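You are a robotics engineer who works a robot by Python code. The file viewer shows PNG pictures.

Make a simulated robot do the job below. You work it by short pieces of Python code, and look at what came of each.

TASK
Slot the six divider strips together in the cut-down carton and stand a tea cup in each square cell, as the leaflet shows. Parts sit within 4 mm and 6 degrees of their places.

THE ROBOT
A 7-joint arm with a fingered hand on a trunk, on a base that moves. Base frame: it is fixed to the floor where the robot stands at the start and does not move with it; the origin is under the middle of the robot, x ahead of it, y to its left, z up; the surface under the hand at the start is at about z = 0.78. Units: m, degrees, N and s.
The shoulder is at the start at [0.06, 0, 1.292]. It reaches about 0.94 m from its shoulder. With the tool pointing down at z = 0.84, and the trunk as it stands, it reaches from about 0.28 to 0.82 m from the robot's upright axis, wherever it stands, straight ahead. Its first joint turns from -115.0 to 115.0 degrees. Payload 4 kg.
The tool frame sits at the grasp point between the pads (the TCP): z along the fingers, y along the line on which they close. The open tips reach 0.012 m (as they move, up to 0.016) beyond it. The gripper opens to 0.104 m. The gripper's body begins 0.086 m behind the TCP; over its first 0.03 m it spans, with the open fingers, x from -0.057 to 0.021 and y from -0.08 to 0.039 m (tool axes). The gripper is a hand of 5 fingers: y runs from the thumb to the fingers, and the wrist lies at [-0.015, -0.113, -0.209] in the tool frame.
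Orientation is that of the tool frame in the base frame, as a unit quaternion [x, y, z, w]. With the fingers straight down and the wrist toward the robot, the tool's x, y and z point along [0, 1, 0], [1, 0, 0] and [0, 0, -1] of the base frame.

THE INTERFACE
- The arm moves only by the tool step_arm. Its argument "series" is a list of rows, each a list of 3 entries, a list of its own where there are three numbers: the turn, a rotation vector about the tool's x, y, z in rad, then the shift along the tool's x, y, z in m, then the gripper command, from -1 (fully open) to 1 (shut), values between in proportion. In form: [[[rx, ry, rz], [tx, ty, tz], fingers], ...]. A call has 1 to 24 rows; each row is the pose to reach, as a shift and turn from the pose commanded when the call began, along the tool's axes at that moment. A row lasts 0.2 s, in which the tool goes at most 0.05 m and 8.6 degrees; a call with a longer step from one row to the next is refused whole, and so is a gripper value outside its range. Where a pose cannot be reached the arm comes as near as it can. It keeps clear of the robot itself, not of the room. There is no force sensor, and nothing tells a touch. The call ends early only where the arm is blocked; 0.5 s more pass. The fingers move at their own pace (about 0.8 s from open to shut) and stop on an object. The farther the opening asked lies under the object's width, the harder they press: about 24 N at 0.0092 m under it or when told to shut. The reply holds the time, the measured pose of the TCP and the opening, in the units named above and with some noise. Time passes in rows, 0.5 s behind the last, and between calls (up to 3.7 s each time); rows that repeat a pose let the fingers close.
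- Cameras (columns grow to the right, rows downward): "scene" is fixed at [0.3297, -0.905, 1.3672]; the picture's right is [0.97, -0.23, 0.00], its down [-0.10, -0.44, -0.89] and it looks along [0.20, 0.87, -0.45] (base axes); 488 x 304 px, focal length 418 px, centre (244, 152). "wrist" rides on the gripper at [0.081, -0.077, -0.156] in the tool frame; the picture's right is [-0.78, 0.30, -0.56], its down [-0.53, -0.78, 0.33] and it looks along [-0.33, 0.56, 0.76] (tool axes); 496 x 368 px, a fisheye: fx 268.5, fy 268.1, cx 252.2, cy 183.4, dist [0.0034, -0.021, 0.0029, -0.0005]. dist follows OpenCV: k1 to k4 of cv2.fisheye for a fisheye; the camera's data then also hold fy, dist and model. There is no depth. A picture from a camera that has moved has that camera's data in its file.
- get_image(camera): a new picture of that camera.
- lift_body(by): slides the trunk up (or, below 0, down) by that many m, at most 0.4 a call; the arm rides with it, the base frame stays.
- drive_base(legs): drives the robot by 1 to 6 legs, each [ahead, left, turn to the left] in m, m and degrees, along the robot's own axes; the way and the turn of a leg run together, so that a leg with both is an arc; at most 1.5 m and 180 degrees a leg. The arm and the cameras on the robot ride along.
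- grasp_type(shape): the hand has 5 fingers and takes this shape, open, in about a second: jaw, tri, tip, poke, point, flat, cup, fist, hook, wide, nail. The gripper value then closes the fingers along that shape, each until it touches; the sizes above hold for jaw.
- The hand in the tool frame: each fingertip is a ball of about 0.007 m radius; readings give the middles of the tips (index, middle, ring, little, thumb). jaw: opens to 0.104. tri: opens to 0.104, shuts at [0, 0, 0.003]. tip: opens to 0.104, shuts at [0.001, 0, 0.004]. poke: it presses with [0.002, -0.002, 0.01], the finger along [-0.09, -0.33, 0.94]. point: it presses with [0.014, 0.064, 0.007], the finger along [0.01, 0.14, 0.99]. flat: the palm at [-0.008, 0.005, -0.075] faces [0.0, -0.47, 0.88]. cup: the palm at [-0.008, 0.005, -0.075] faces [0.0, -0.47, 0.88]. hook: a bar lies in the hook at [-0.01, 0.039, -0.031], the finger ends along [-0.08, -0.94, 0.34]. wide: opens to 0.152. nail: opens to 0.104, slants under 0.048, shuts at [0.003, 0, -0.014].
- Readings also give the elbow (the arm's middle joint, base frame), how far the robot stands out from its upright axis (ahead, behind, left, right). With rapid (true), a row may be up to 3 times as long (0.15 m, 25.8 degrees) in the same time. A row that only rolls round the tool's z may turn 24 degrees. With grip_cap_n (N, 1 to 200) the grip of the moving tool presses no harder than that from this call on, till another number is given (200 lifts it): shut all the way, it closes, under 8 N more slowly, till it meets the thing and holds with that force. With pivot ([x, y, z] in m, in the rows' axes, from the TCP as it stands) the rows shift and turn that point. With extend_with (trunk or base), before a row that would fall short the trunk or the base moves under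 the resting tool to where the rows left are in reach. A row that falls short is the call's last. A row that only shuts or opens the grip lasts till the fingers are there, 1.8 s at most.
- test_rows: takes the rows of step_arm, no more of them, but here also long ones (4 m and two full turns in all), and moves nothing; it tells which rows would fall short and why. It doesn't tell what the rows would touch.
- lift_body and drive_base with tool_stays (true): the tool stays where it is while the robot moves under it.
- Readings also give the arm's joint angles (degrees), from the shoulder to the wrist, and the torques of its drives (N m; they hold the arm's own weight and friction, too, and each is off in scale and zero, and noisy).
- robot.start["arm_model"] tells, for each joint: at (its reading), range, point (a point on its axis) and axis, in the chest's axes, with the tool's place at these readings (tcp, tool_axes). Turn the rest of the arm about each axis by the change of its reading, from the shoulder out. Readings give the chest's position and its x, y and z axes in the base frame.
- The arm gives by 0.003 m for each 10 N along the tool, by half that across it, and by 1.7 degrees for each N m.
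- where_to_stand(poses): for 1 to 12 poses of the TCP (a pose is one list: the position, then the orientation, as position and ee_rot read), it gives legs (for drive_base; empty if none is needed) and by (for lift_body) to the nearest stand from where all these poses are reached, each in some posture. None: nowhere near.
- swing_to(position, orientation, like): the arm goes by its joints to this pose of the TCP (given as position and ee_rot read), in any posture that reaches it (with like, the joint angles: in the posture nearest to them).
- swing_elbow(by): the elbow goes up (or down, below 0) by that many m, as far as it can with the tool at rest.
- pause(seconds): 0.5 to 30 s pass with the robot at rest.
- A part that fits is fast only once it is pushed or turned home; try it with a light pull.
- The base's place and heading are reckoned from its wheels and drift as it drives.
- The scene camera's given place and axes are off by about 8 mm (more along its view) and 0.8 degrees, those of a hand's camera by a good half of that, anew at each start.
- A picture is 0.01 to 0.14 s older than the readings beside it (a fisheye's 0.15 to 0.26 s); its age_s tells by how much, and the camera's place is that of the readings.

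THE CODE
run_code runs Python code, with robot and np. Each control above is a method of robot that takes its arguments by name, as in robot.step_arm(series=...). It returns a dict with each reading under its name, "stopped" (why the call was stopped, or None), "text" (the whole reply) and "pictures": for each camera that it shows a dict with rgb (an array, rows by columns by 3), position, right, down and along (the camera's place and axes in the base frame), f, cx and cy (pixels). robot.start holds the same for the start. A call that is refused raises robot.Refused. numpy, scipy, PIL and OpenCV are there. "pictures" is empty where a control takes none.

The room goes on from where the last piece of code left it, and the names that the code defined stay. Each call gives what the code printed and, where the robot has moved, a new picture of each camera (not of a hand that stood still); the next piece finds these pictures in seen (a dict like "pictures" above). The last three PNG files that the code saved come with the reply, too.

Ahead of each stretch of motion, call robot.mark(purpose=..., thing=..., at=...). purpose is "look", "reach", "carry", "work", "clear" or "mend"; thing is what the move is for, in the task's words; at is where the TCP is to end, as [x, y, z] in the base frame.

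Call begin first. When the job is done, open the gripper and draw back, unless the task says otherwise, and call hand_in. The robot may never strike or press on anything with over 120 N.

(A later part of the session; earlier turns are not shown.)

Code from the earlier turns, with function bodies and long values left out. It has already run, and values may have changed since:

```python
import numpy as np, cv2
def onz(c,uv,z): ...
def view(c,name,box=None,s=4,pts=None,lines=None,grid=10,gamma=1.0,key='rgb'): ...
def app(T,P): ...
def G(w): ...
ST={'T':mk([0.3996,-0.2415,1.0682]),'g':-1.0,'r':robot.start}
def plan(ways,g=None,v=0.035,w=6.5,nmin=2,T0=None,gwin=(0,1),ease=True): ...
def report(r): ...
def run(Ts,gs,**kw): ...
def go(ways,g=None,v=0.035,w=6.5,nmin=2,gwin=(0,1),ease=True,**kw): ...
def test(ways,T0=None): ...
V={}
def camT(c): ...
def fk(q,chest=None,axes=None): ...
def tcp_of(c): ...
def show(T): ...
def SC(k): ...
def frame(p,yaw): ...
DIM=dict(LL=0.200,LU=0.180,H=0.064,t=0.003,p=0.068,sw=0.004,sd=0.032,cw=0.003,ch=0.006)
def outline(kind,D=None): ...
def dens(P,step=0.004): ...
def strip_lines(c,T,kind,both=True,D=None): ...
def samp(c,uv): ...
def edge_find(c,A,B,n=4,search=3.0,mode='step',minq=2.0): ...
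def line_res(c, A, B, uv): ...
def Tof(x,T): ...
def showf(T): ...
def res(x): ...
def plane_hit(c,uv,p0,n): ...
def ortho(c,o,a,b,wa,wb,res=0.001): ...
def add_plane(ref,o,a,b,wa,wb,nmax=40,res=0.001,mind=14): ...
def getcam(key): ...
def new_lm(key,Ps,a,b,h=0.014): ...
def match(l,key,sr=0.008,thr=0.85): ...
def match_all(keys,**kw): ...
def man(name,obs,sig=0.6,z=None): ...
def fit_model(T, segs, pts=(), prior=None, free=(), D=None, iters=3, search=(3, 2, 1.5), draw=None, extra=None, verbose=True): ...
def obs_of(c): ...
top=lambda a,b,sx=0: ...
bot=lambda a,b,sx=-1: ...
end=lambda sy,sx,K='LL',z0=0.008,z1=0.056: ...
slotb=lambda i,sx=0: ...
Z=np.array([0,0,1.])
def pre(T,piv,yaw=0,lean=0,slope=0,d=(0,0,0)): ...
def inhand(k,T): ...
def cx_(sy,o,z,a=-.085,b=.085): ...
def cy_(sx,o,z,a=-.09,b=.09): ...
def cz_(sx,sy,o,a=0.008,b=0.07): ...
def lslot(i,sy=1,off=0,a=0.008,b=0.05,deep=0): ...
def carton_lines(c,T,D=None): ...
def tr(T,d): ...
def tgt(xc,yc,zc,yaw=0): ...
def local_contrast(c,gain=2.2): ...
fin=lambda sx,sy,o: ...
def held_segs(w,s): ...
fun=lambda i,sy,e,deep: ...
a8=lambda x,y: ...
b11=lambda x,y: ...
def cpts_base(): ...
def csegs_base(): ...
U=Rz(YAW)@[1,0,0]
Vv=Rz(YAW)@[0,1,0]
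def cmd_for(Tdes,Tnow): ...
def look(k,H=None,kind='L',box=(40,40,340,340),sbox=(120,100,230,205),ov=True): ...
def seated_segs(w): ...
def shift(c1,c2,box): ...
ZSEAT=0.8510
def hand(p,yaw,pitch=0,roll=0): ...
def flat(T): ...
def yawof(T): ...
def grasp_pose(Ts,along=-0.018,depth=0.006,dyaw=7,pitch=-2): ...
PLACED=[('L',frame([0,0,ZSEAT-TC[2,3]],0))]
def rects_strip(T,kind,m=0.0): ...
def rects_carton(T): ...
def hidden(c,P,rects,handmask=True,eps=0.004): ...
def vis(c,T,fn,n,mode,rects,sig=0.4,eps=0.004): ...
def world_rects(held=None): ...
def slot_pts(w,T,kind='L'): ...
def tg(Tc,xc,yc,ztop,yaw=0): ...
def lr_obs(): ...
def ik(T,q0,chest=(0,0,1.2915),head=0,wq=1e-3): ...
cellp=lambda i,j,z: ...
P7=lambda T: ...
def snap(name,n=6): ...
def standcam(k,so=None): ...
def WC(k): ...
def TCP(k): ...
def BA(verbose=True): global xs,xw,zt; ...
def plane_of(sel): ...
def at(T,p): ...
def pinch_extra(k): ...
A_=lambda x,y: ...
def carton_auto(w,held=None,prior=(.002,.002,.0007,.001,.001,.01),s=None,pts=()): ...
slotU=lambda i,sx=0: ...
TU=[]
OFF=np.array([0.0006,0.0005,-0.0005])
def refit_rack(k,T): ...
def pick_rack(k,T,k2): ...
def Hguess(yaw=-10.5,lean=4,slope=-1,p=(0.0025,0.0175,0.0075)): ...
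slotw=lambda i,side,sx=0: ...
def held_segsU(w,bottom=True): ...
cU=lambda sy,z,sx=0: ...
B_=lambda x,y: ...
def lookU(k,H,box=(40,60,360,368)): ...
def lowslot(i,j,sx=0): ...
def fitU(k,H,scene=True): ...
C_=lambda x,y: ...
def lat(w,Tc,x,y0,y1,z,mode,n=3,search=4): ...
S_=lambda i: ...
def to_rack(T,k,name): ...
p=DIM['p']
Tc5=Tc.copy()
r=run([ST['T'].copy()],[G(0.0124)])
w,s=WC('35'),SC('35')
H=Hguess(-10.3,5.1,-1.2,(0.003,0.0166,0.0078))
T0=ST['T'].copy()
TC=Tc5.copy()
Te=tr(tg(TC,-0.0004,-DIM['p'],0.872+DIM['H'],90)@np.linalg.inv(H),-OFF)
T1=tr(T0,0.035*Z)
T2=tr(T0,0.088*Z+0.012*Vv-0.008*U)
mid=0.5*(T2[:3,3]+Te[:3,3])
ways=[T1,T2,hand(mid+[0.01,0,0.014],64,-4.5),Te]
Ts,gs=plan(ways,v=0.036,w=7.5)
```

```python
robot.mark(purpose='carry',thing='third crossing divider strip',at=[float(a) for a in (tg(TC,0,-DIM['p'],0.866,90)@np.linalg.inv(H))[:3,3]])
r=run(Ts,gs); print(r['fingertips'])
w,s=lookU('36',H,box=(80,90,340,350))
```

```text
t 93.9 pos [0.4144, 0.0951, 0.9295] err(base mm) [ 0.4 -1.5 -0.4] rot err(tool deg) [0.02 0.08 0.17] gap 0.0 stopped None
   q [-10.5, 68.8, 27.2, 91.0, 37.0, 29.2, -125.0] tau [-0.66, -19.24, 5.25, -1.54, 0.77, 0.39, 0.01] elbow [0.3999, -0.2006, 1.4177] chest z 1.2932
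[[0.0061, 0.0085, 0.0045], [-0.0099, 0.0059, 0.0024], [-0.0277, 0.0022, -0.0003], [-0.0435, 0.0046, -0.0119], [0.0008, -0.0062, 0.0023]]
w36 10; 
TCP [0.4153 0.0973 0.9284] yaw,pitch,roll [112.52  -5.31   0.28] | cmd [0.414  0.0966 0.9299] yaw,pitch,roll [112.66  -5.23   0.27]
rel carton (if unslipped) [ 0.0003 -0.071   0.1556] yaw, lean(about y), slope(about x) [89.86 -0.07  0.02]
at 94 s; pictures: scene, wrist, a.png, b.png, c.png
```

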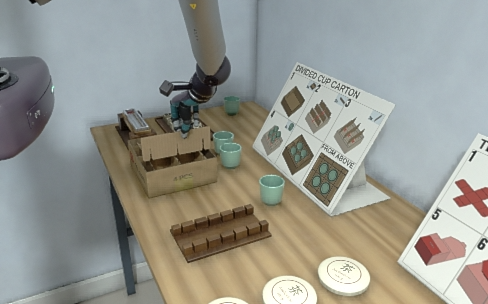

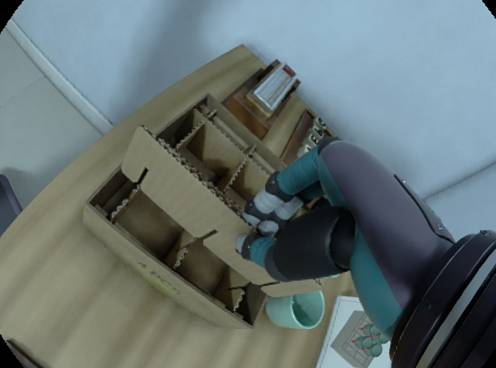

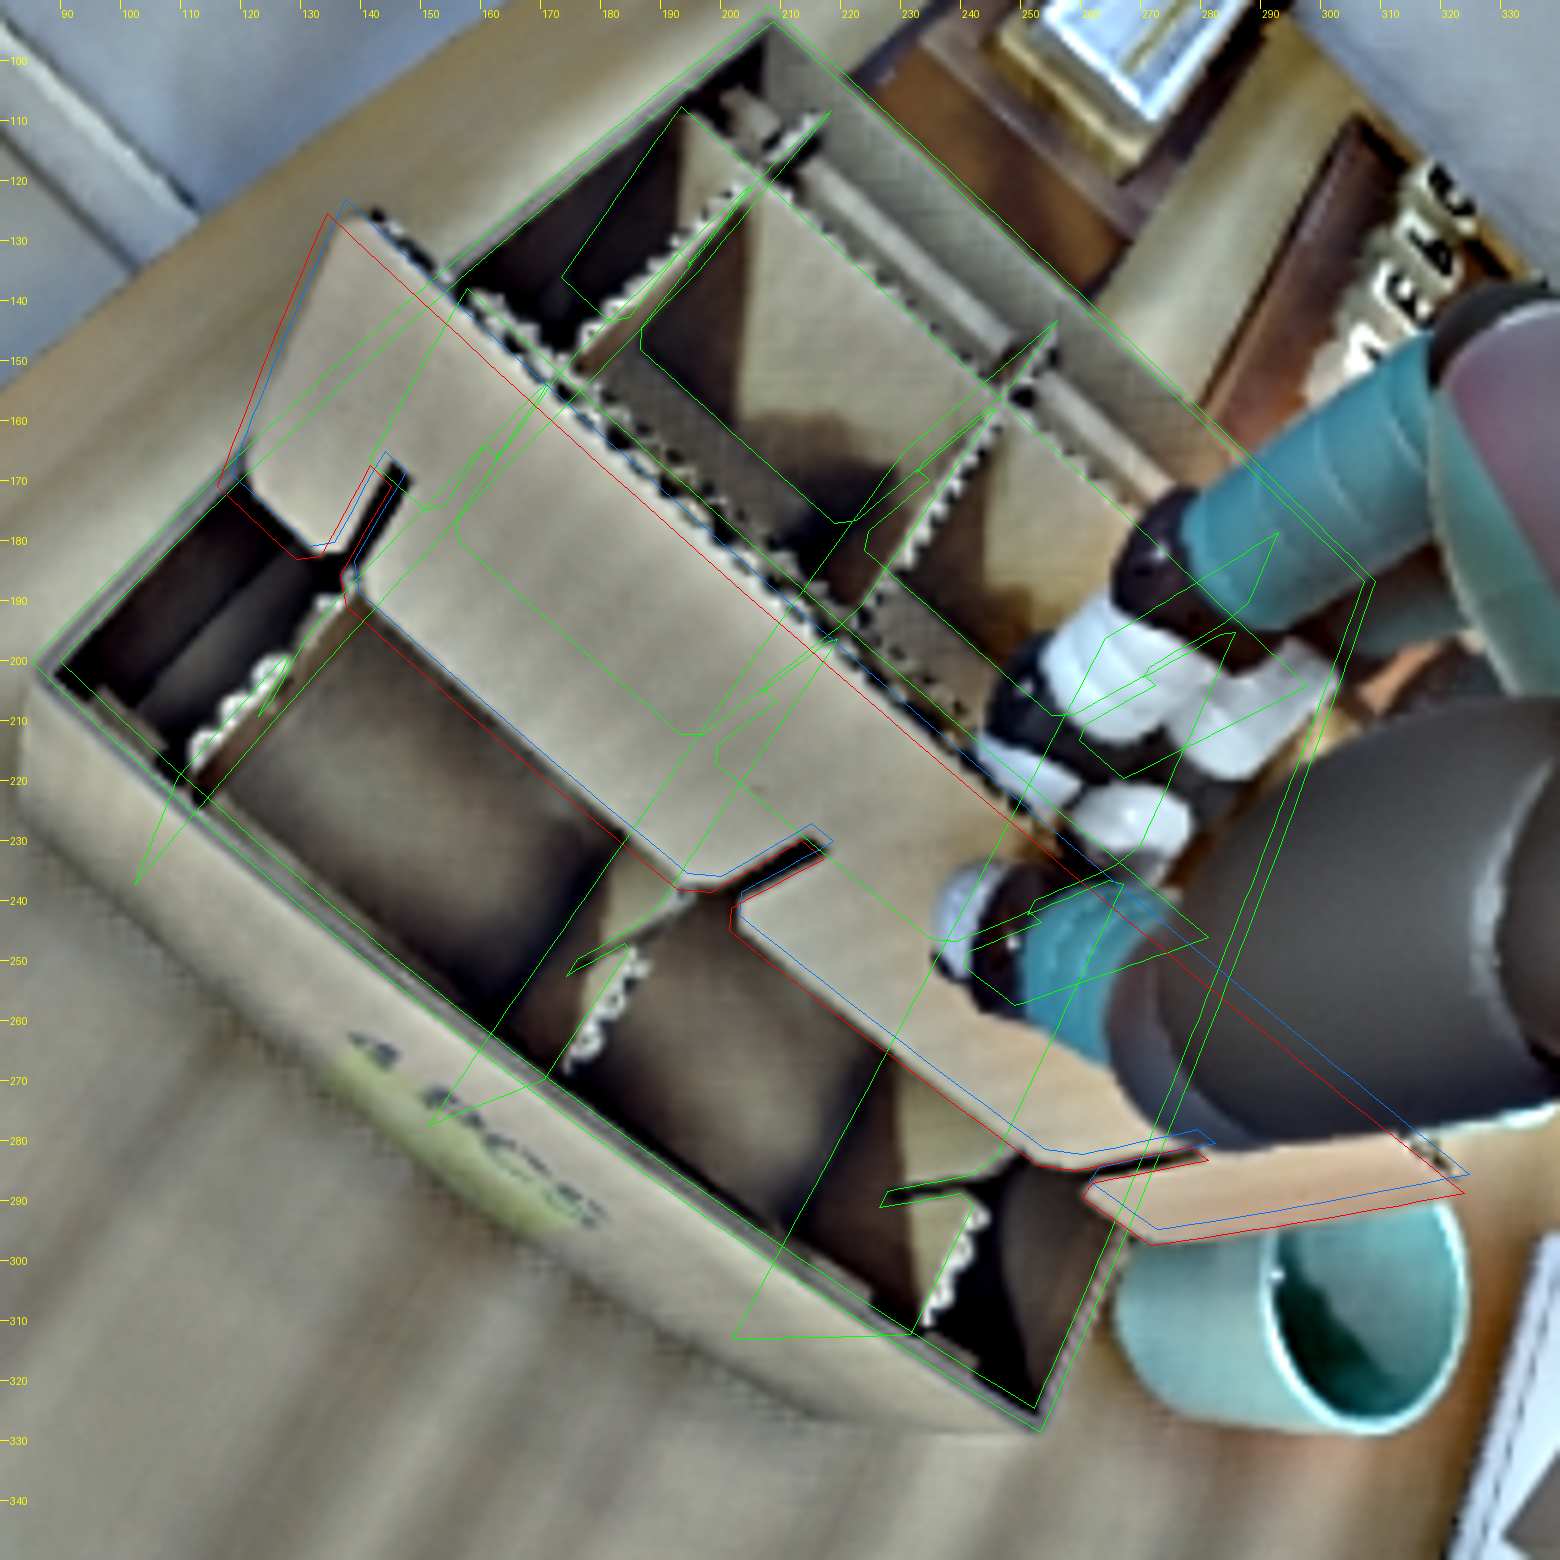

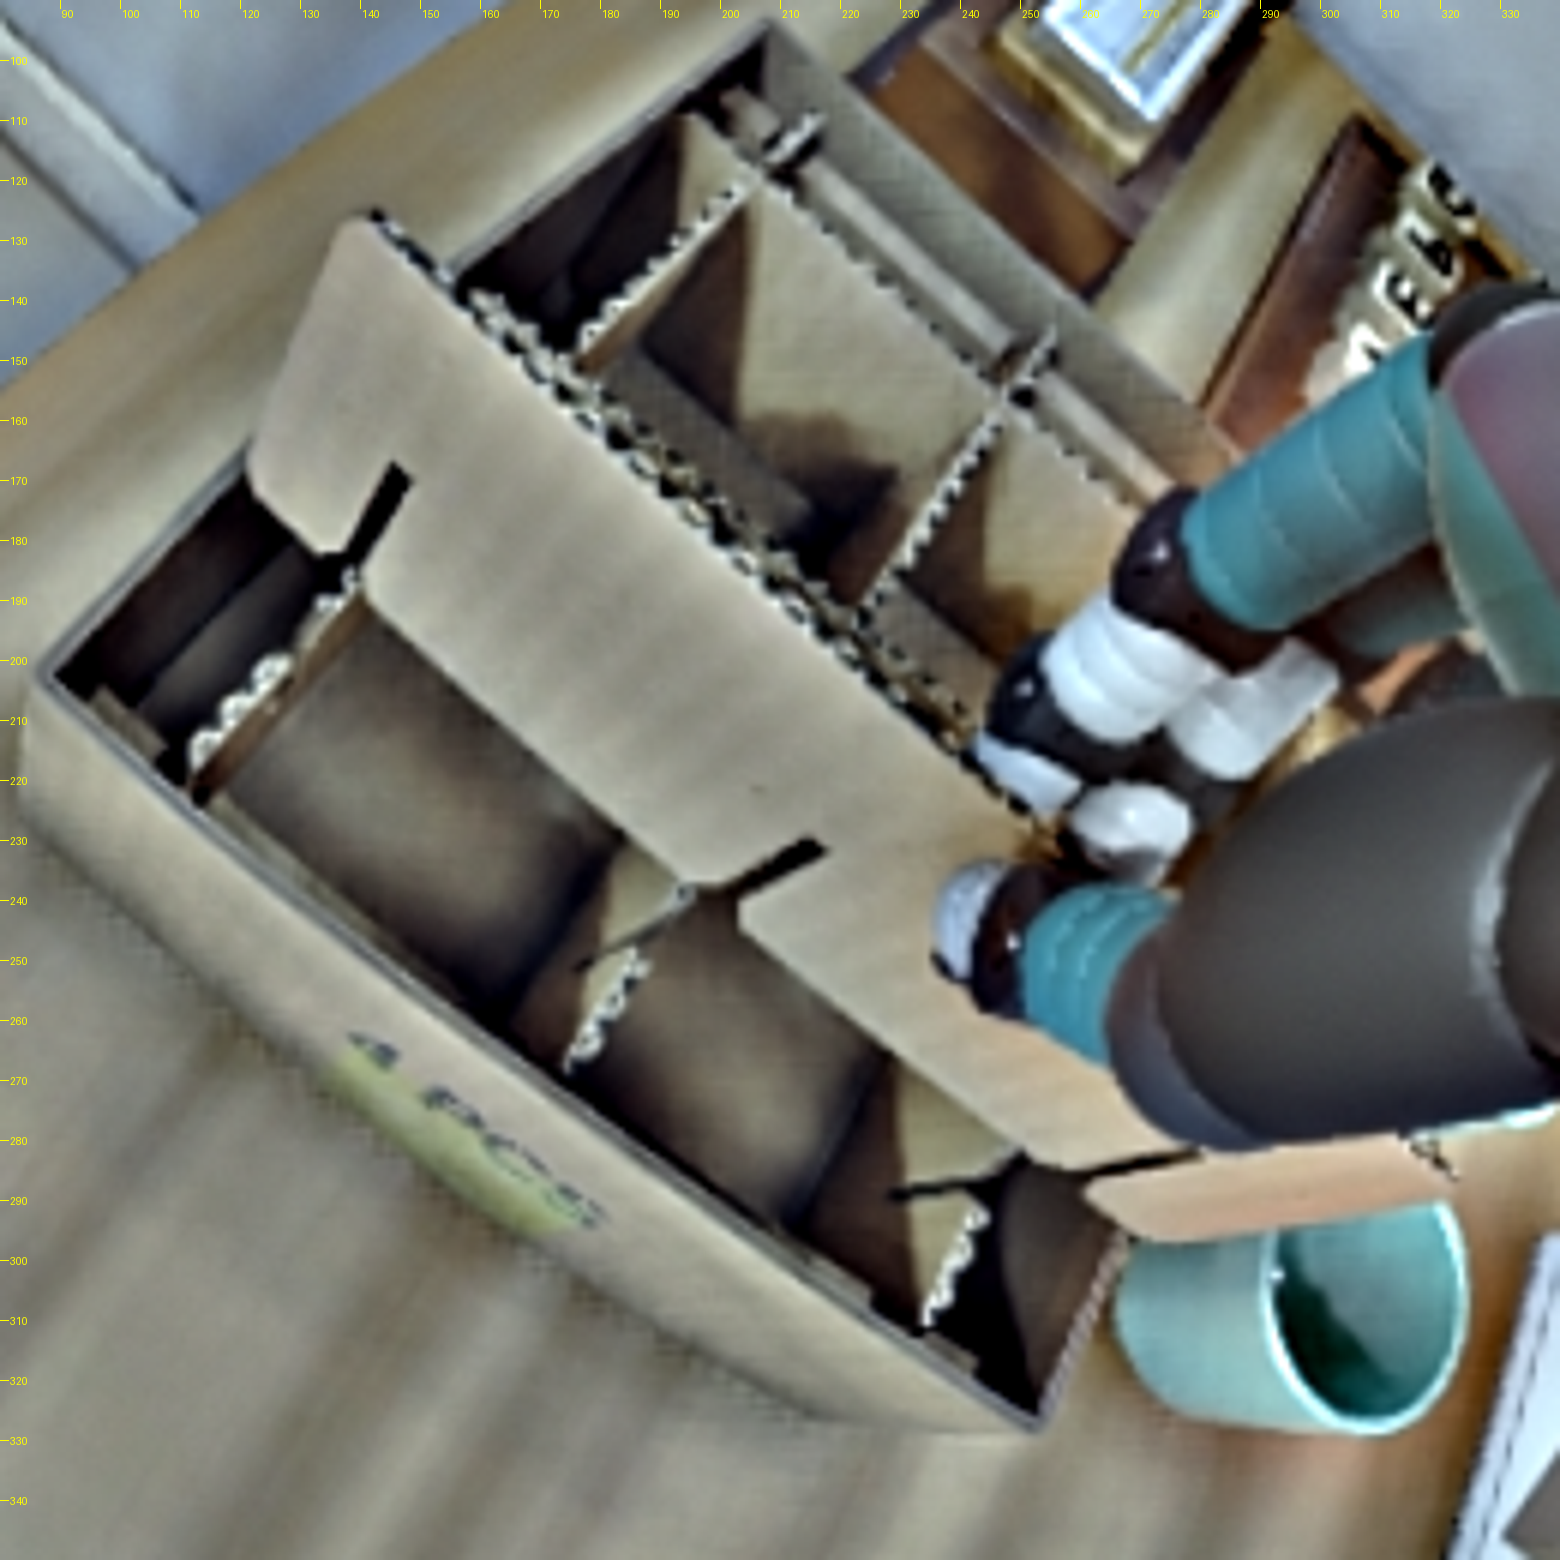

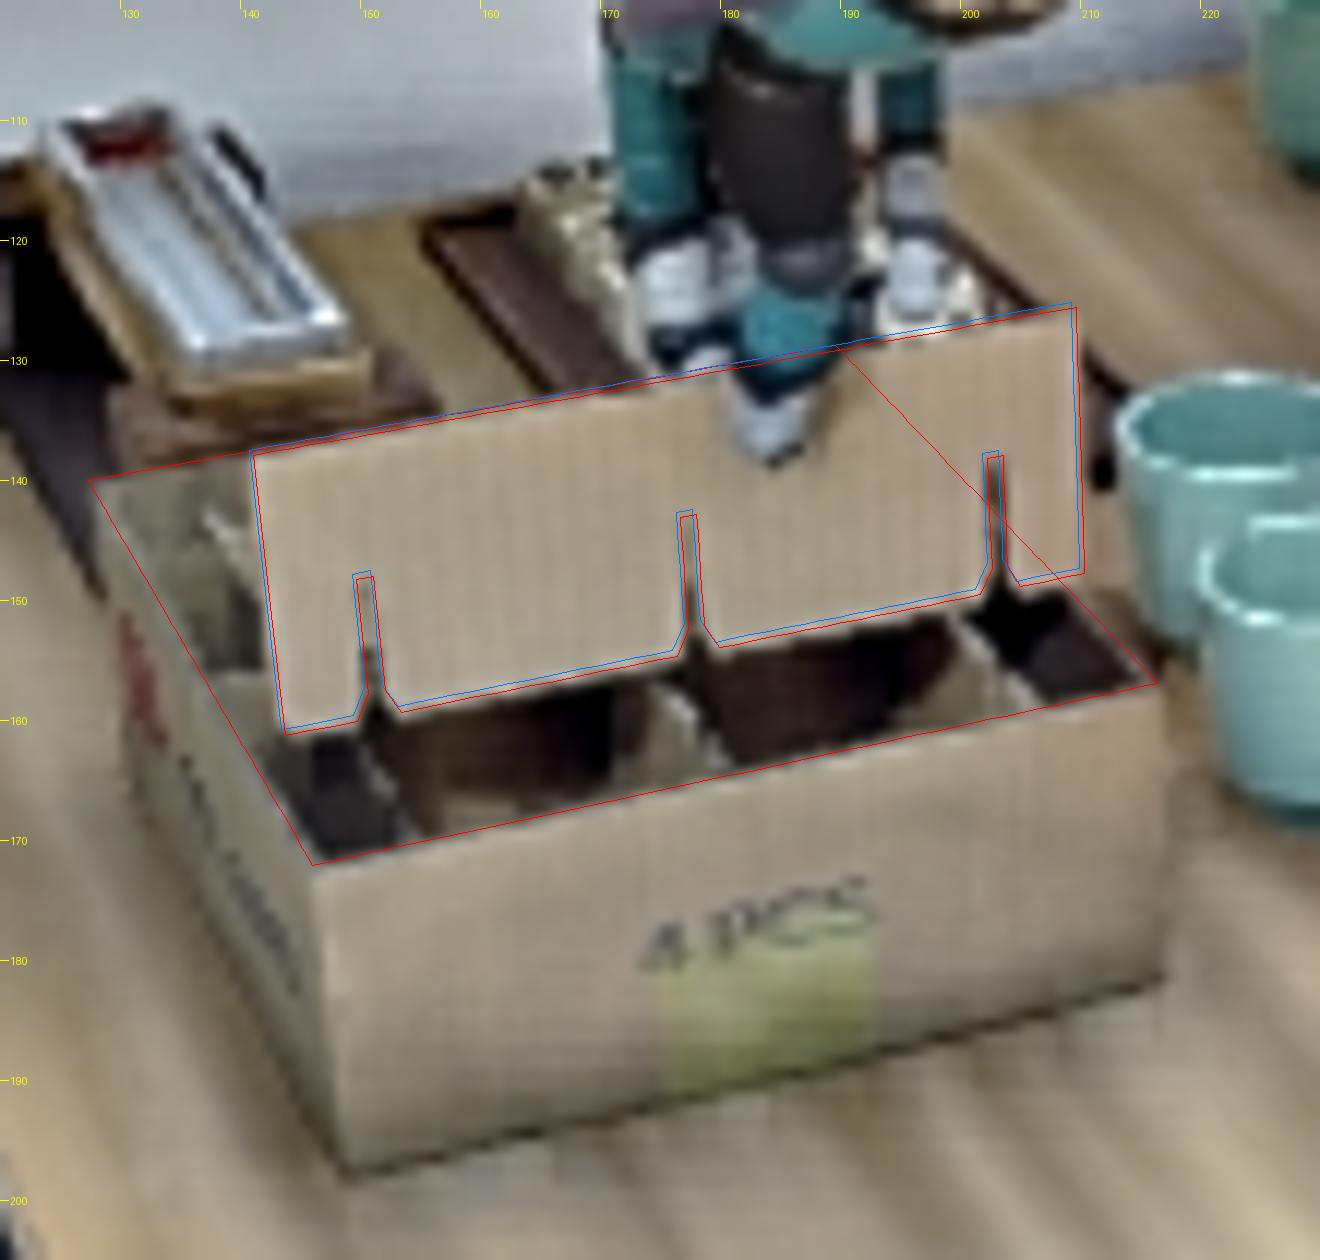

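```python
def pinch_extra(k):
    Tk=TCP(k); f=np.array(V[k]['r']['fingertips']); m=app(Tk,[0.0,0.5*(f[4,1]+0.62*f[0,1]+0.38*f[1,1])+0.0004,0.003])[0]
    return lambda T,D:[app(np.linalg.inv(T),m)[0][0]/0.0007]
T,H6=fitU('36',Hguess(-11.3,5.1,-1.2,(0.0042,0.0156,0.0078)),scene=True)
Tc=carton_auto(w,('U',T),prior=(.002,.002,.0002,.0003,.0003,.005))
for i in(-1,0,1): print(i,'top x',lat(w,Tc,i*p,-0.097,-0.079,ZSEAT,'tex',n=1,search=3),lat(w,Tc,i*p,0.02,0.06,ZSEAT,'tex',n=2,search=3))
for sx in(-1,1):
    print('wall',sx,'step',lat(w,Tc,sx*0.0925,-0.1,-0.07,0.857,'step',n=3,search=2.0))
Ti=np.linalg.inv(Tc)
for uv in[(175.5,251.5),(228.0,289.3)]: print(np.round(app(Ti,onz(w,uv,ZSEAT-0.033))[0]*1000,1))
for uv in[(126.0,200.5),(186.5,249.0),(243.0,291.5),(134.5,191.0),(194.0,238.5),(249,282.5)]: print(np.round(app(Ti,onz(w,uv,ZSEAT))[0]*1000,1))
for uv in[(88.8,203.3),(252.3,325.8),(208.3,97.5)]: print('inner corner',np.round(app(Ti,onz(w,uv,0.857))[0]*1000,1))
print('rel',showf(Ti@T))
L=[(a,(0,255,0)) for a,_ in carton_lines(w,Tc)[:2]]+strip_lines(w,T,'U')
view(local_contrast(w),'a.png',(80,110,330,340),6.5,lines=L)
```

```text
[0.3989 0.0952 0.9352] yaw, lean(about y), slope(about x) [100.88  -0.1   -0.41] sd mm [0.33 0.42 0.46] deg [0.35 0.23 0.23] {}
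  res px {0: [-0.9, 0.2, -0.0, -0.1, 0.3], 1: [-0.0, -0.0, -0.3], 2: [-0.4, -0.1, -0.0], 3: [0.6, 0.9], 4: [0.4], 5: [0.1, 0.1, 0.0, 0.0], 6: [-0.1, 0.0, -0.1, -0.3], 7: [-0.1]} rest [ 0.3 -0.2 -0.1 -0.1 -0.1  0.3 -0.1 -0.2  0.4  0.6]
in hand (level hand axes): [0.005  0.016  0.0063] yaw, lean(about y), slope(about x) [-11.71   5.04  -1.76]
[0.384  0.1617 0.7811] yaw, lean(about y), slope(about x) [12.44  0.    0.  ] sd mm [0.45 0.34 0.28] deg [0.02 0.02 0.23] {}
  res px {0: [0.6], 1: [0.5], 2: [], 3: [], 4: [], 5: [0.0], 6: [], 7: [], 8: [], 9: [], 10: [0.7], 11: [0.5], 12: [0.5], 13: [-0.4], 14: [-0.6], 15: [-0.5], 16: [], 17: [1.1], 18: [1.4], 19: [0.5], 20: [0.6], 21: [0.5]} rest []
-1 top x [-71.2] [-71.8, -71.8]
0 top x [1.5] [0.7, 0.6]
1 top x [72.3] [67.9, 67.2]
wall -1 step [-92.2, -92.5, -92.8]
wall 1 step [92.8, 92.8, 93.1]
[ -1.5 -70.4  36.9]
[ 69.8 -69.3  36.9]
[-70.3 -76.7  69.9]
[ -0.2 -74.8  69.9]
[ 70.5 -75.3  69.9]
[-70.5 -63.9  69.9]
[  0.3 -61.4  69.9]
[ 72.3 -63.2  69.9]
inner corner [ -91.7 -104.6   75.9]
inner corner [  92.7 -102.9   75.9]
inner corner [-88.9  97.   75.9]
rel [ 0.0003 -0.0682  0.1541] yaw, lean(about y), slope(about x) [88.44 -0.1  -0.42]
at 94 s; pictures: a.png
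```

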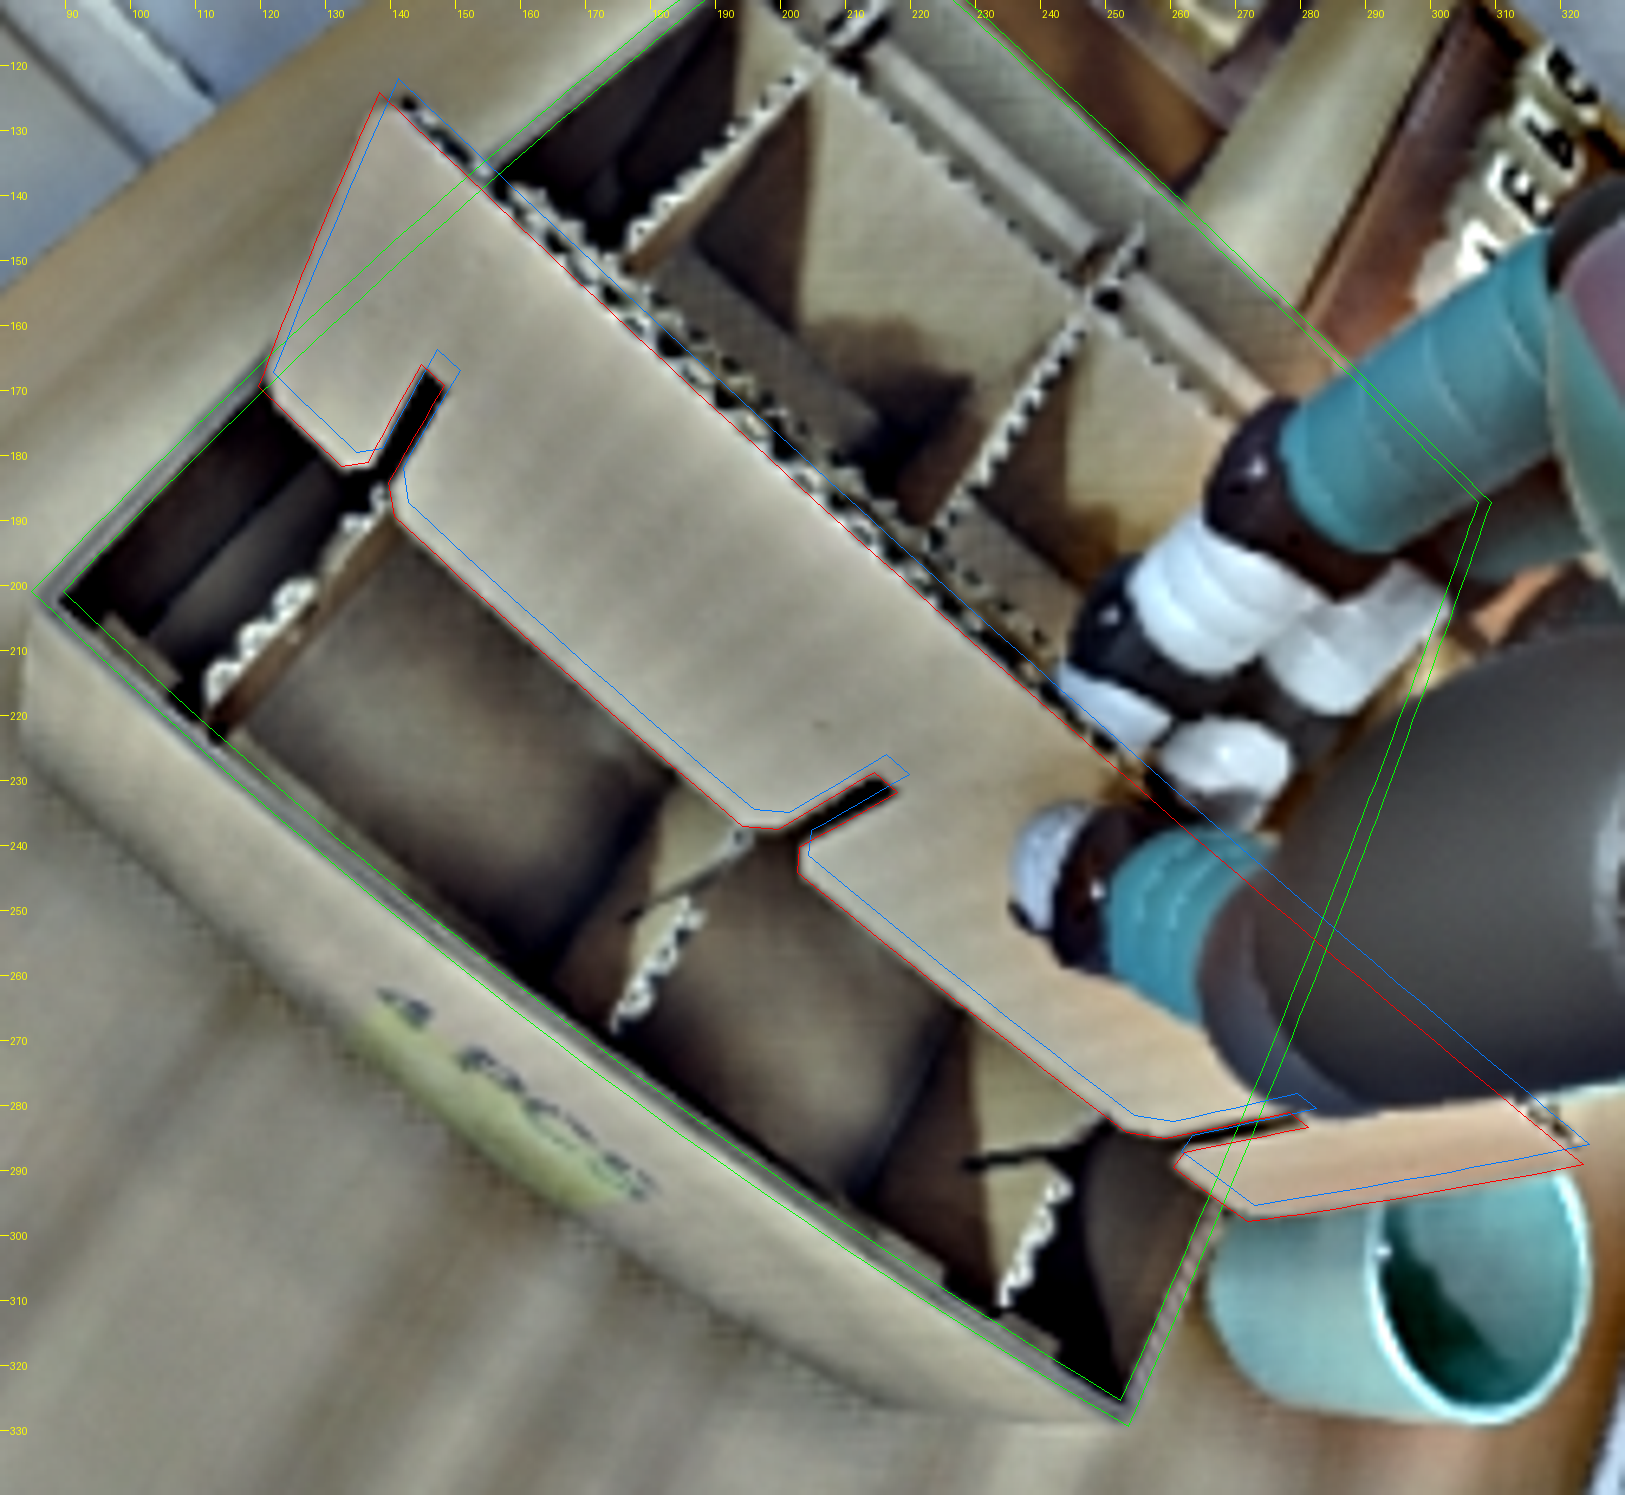

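```python
Tc6=Tc.copy()
Td=cmd_for(tg(Tc6,0.0003,-0.0698,0.860+DIM['H'],90.3),T)
r=go([Td],v=0.008,w=1.5,nmin=3)
w,s=lookU('37',H6,box=(80,110,330,340))
T,H6b=fitU('37',H6,scene=True)
Tc=Tc6; Ti=np.linalg.inv(Tc)
for i in(-1,0,1): print(i,'top x',lat(w,Tc,i*p,-0.097,-0.079,ZSEAT,'tex',n=1,search=3))
for sx in(-1,1):
    print('wall',sx,'step',lat(w,Tc,sx*0.0925,-0.1,-0.078,0.857,'step',n=3,search=2.0))
print('rel',showf(Ti@T))
```

```text
t 95.1 pos [0.4156, 0.094, 0.9198] err(base mm) [ 1.3 -1.5 -0.3] rot err(tool deg) [-0.15  0.25 -0.1 ] gap 0.0 stopped None
   q [-11.1, 70.4, 26.4, 88.9, 35.5, 31.4, -125.2] tau [-0.59, -19.35, 4.88, -1.68, 0.69, 0.6, 0.02] elbow [0.4067, -0.1955, 1.4126] chest z 1.2932
w37 4; 
TCP [0.4142 0.0961 0.9185] yaw,pitch,roll [114.44  -5.47   0.82] | cmd [0.4143 0.0955 0.9201] yaw,pitch,roll [114.48  -5.22   0.7 ]
rel carton (if unslipped) [-0.0007 -0.0703  0.1446] yaw, lean(about y), slope(about x) [90.42 -0.15  0.14]
[0.3979 0.0936 0.9255] yaw, lean(about y), slope(about x) [102.74  -0.09  -0.16] sd mm [0.32 0.4  0.43] deg [0.35 0.22 0.22] {}
  res px {0: [-0.4, -0.0, -0.0, 0.1, 0.1], 1: [0.0, 0.0, -0.4], 2: [-0.6, 0.1, -0.0], 3: [0.4, 0.5], 4: [0.3], 5: [0.1, 0.1, 0.0, 0.1], 6: [-0.0, -0.1, -0.0, -0.3], 7: [-0.1]} rest [-0.3 -0.2  0.1 -0.3  0.1  0.1  0.5 -0.2  0.   0.5]
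in hand (level hand axes): [0.0051 0.016  0.0062] yaw, lean(about y), slope(about x) [-11.81   5.1   -2.08]
-1 top x [-71.4]
0 top x [1.1]
1 top x [71.8]
wall -1 step [-92.5, -92.6, -92.8]
wall 1 step [92.6, 92.5, 92.6]
rel [-0.0011 -0.0695  0.1444] yaw, lean(about y), slope(about x) [90.3  -0.09 -0.16]
at 95 s; pictures: scene, wrist, a.png, b.png, c.png
```

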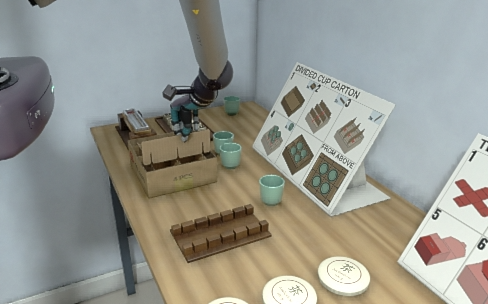

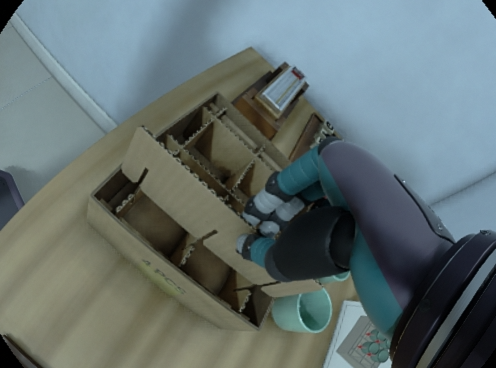

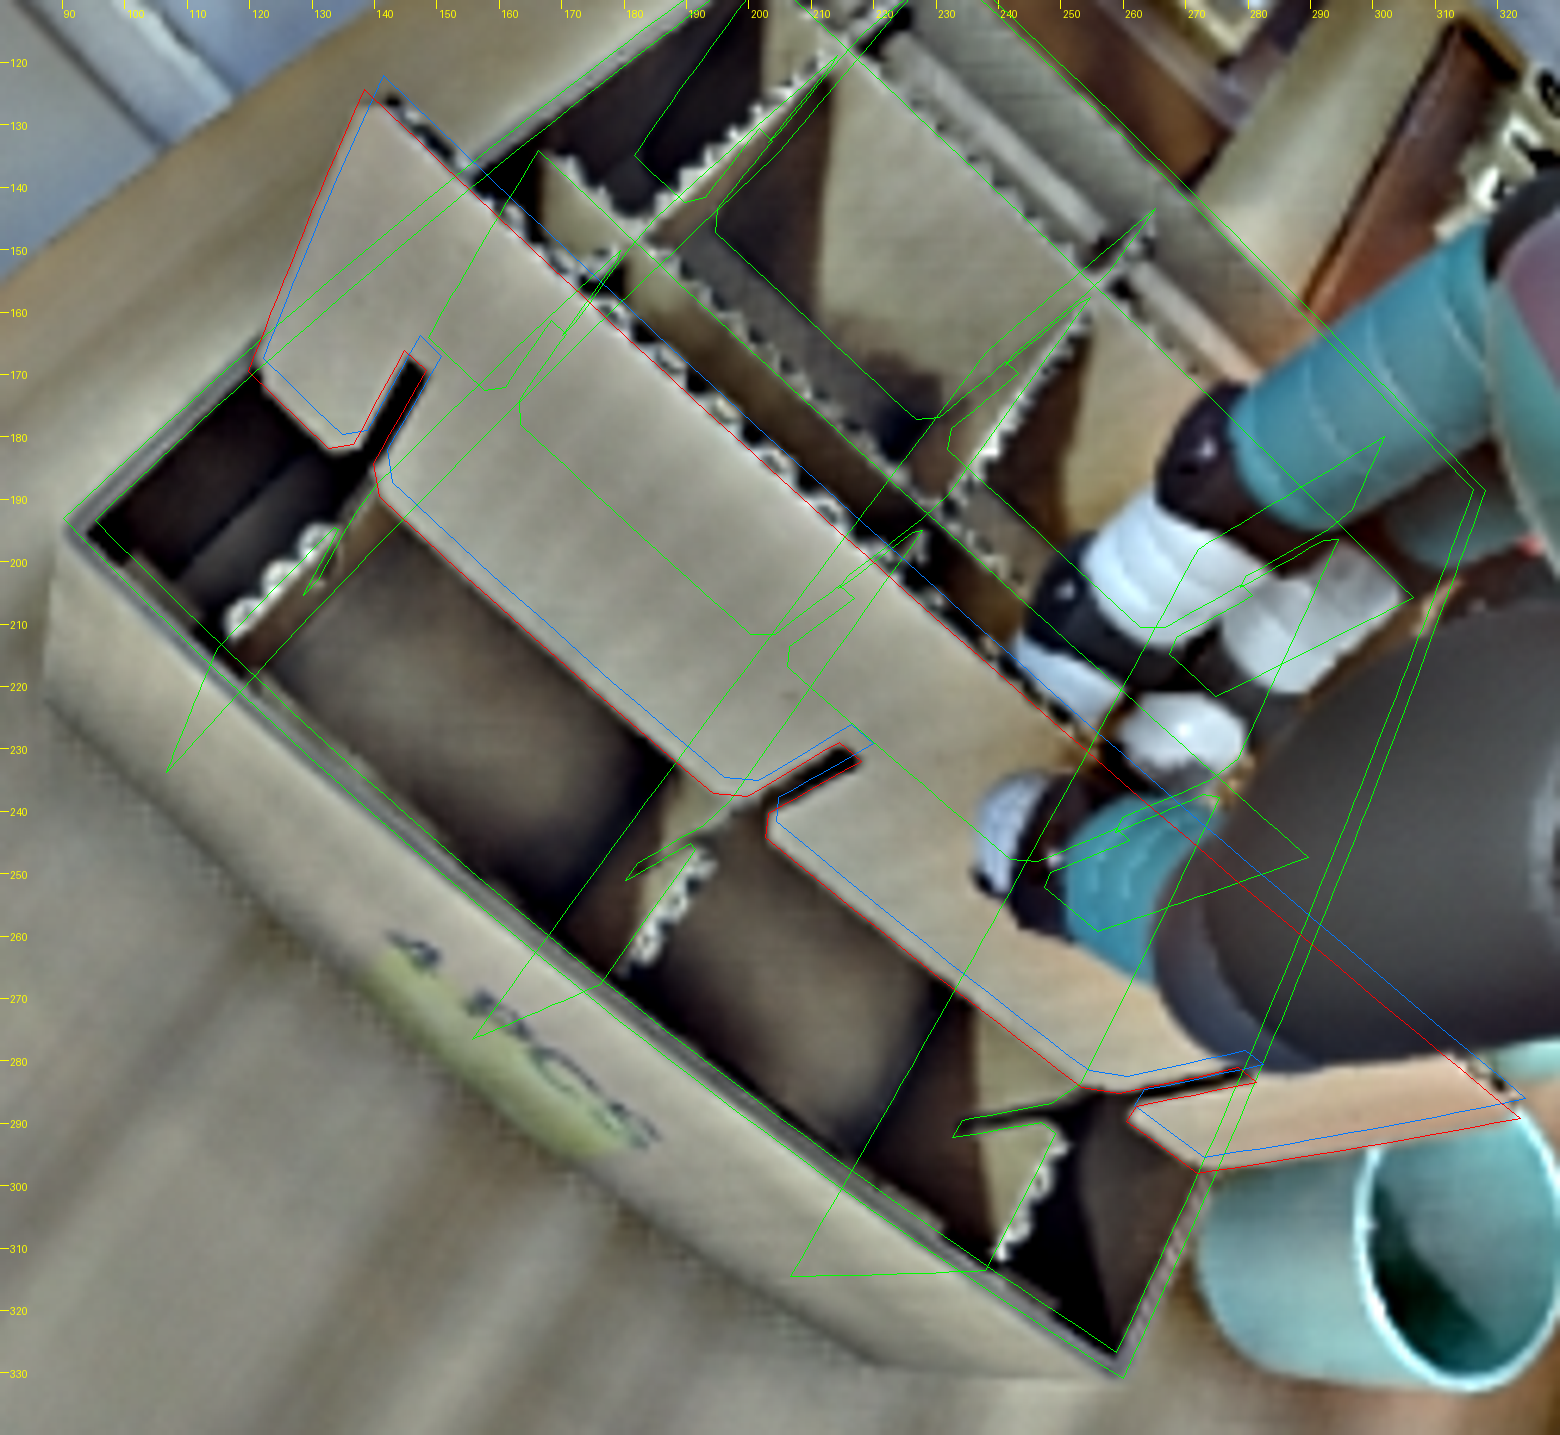

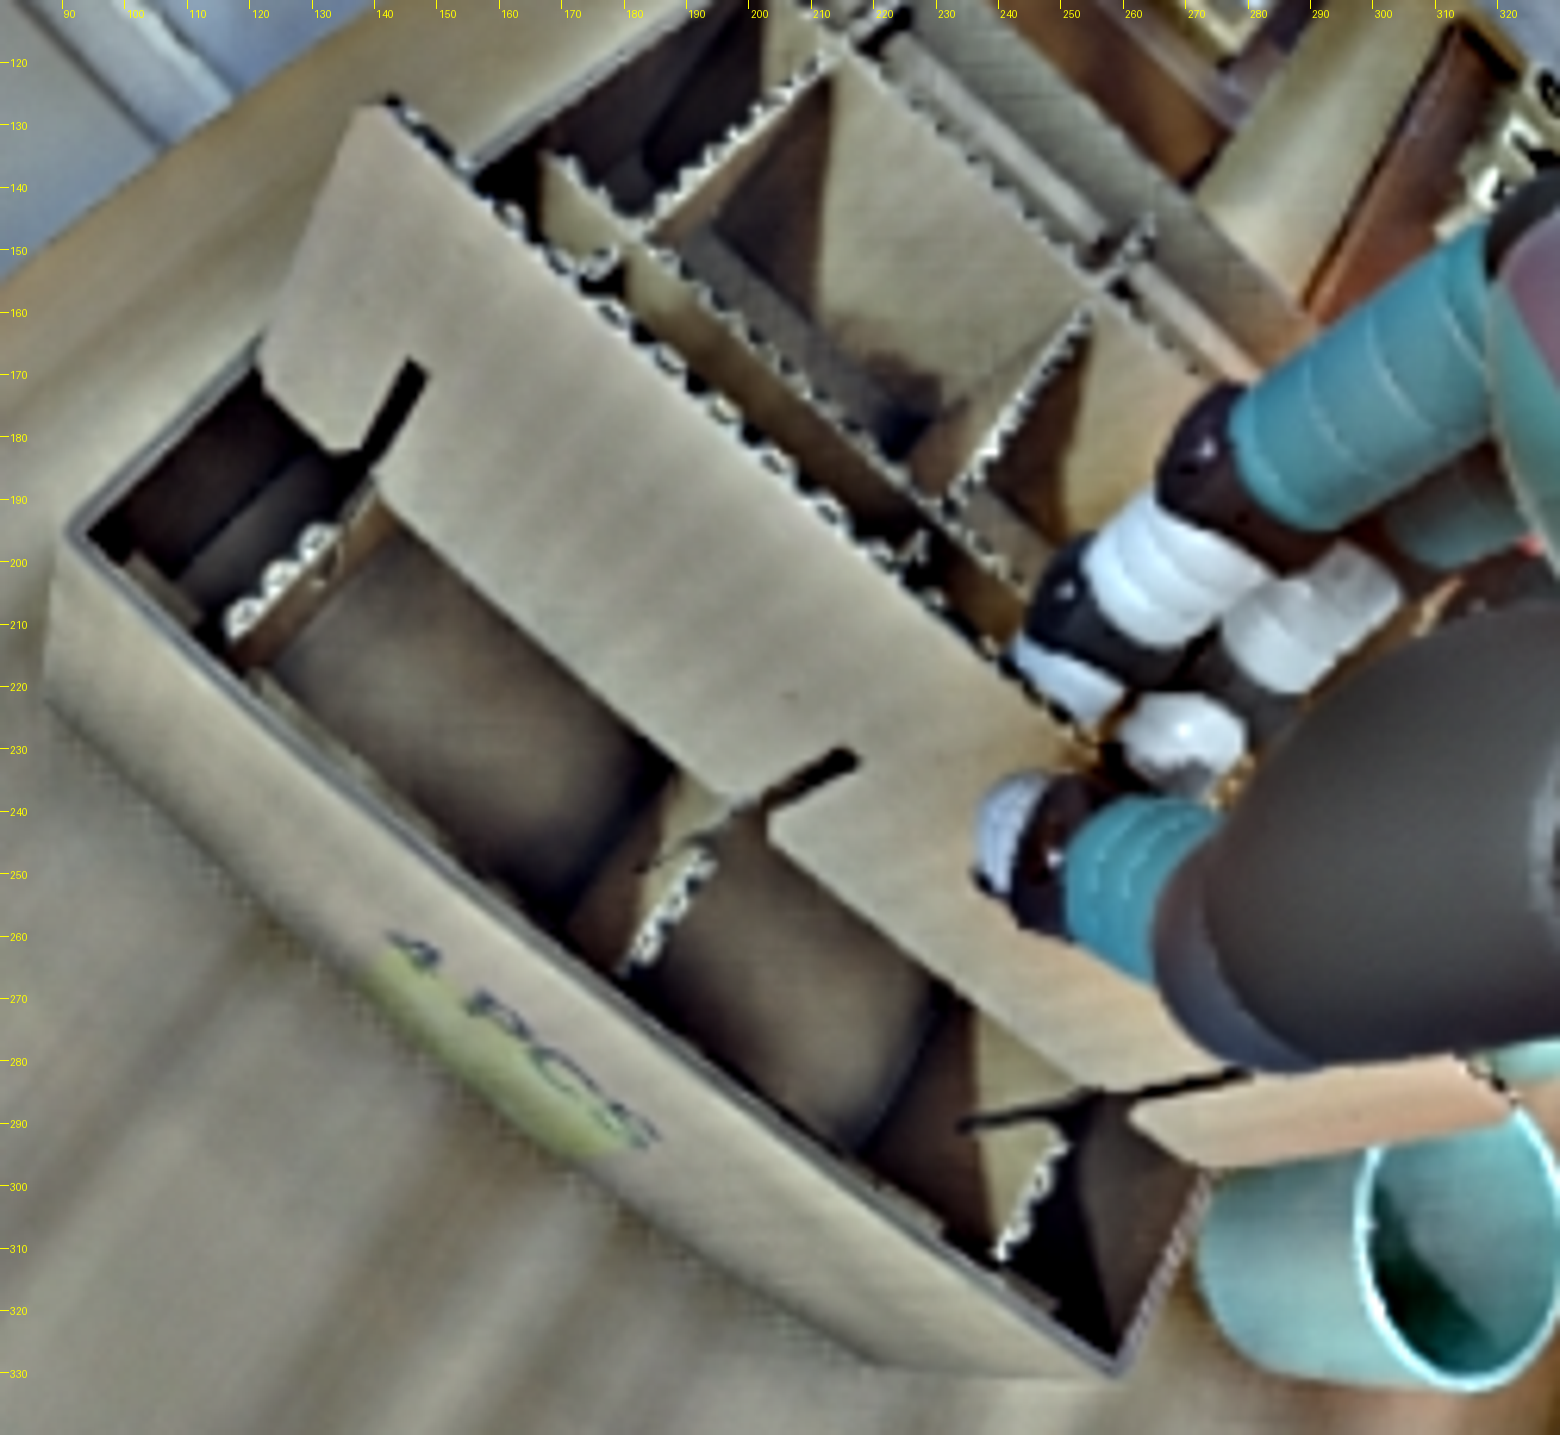

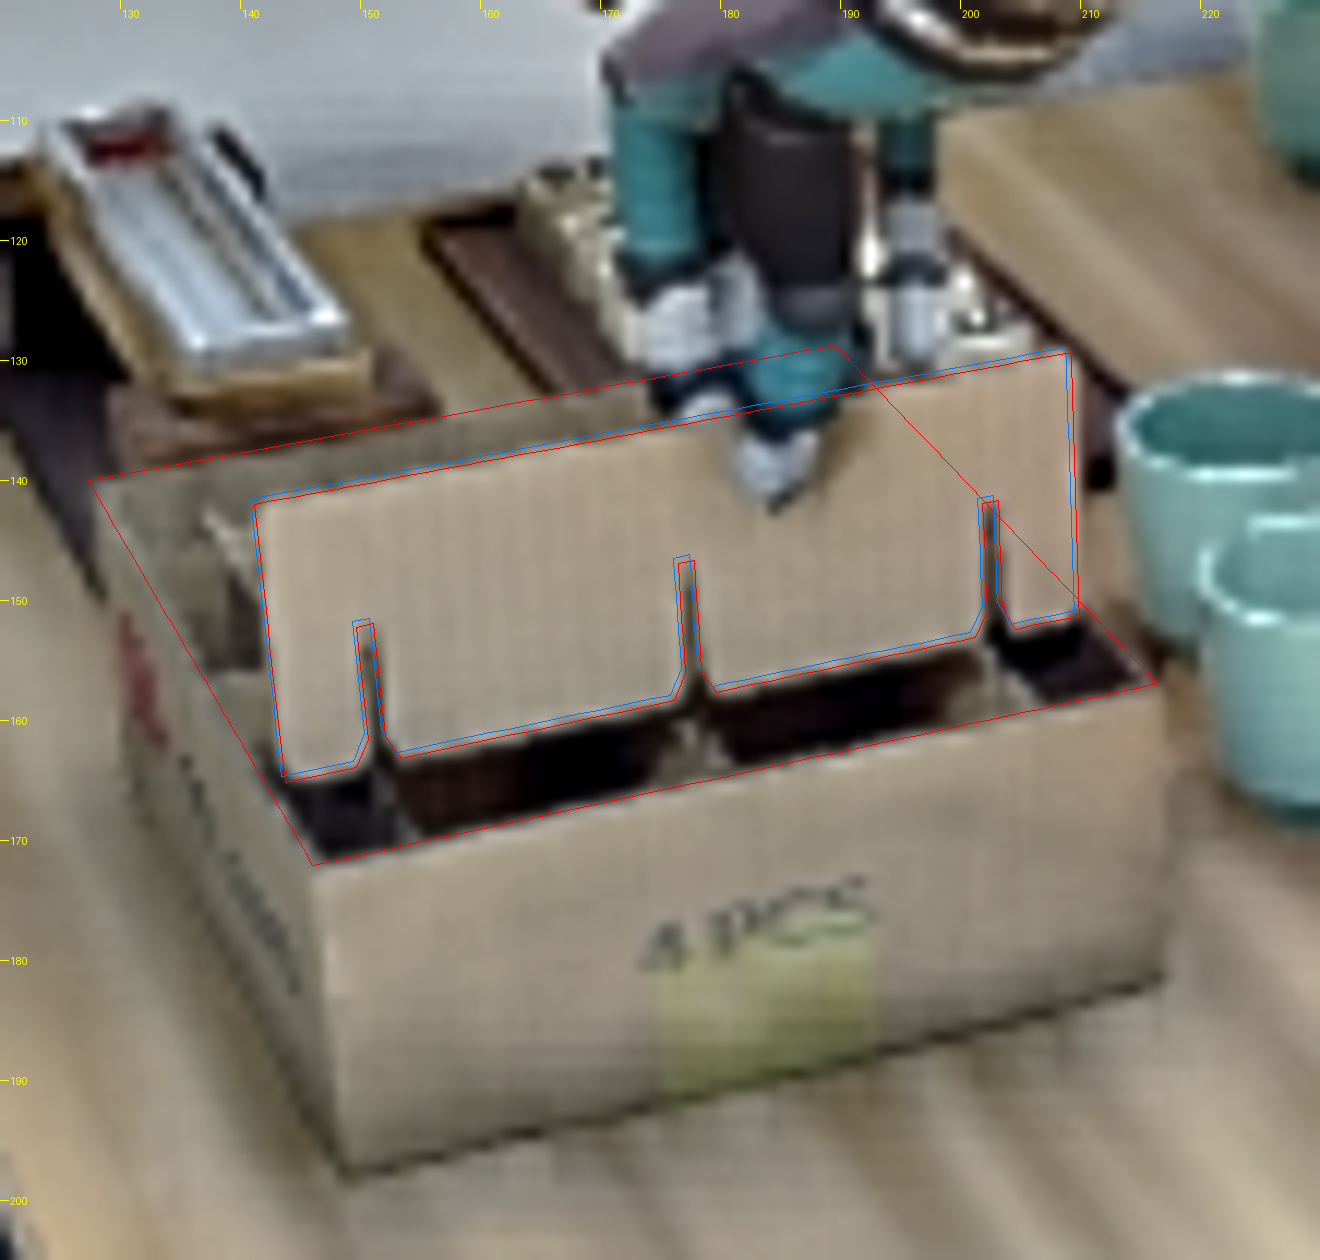

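```python
T1=cmd_for(tg(Tc6,0.0001,-0.0697,0.857+DIM['H'],90.3),T); T2=cmd_for(tg(Tc6,0.0001,-0.0700,0.866,90.3),T)
r=go([T1,T2],v=0.008,w=1.5,nmin=3); print(r['fingertips'])
w,s=lookU('38',H6b,box=(80,90,340,350))
```

```text
t 97.6 pos [0.415, 0.0946, 0.8597] err(base mm) [-0.5 -0.7 -0.9] rot err(tool deg) [-0.2   0.07 -0.11] gap 0.0 stopped None
   q [-12.0, 78.9, 25.3, 83.2, 36.3, 30.2, -129.5] tau [-1.06, -19.21, 5.37, -1.56, 0.76, 0.51, 0.02] elbow [0.418, -0.1881, 1.3603] chest z 1.2908
[[0.0061, 0.0085, 0.0045], [-0.0116, 0.0063, 0.0032], [-0.0277, 0.0022, -0.0003], [-0.0435, 0.0046, -0.0119], [0.0005, -0.0071, 0.0032]]
w38 3; 
TCP [0.4181 0.0936 0.8609] yaw,pitch,roll [114.39  -5.5    0.85] | cmd [0.4155 0.0953 0.8606] yaw,pitch,roll [114.47  -5.16   0.88]
rel carton (if unslipped) [ 0.0025 -0.0735  0.0869] yaw, lean(about y), slope(about x) [90.28 -0.11 -0.12]
at 98 s; pictures: scene, wrist, a.png, b.png, c.png
```

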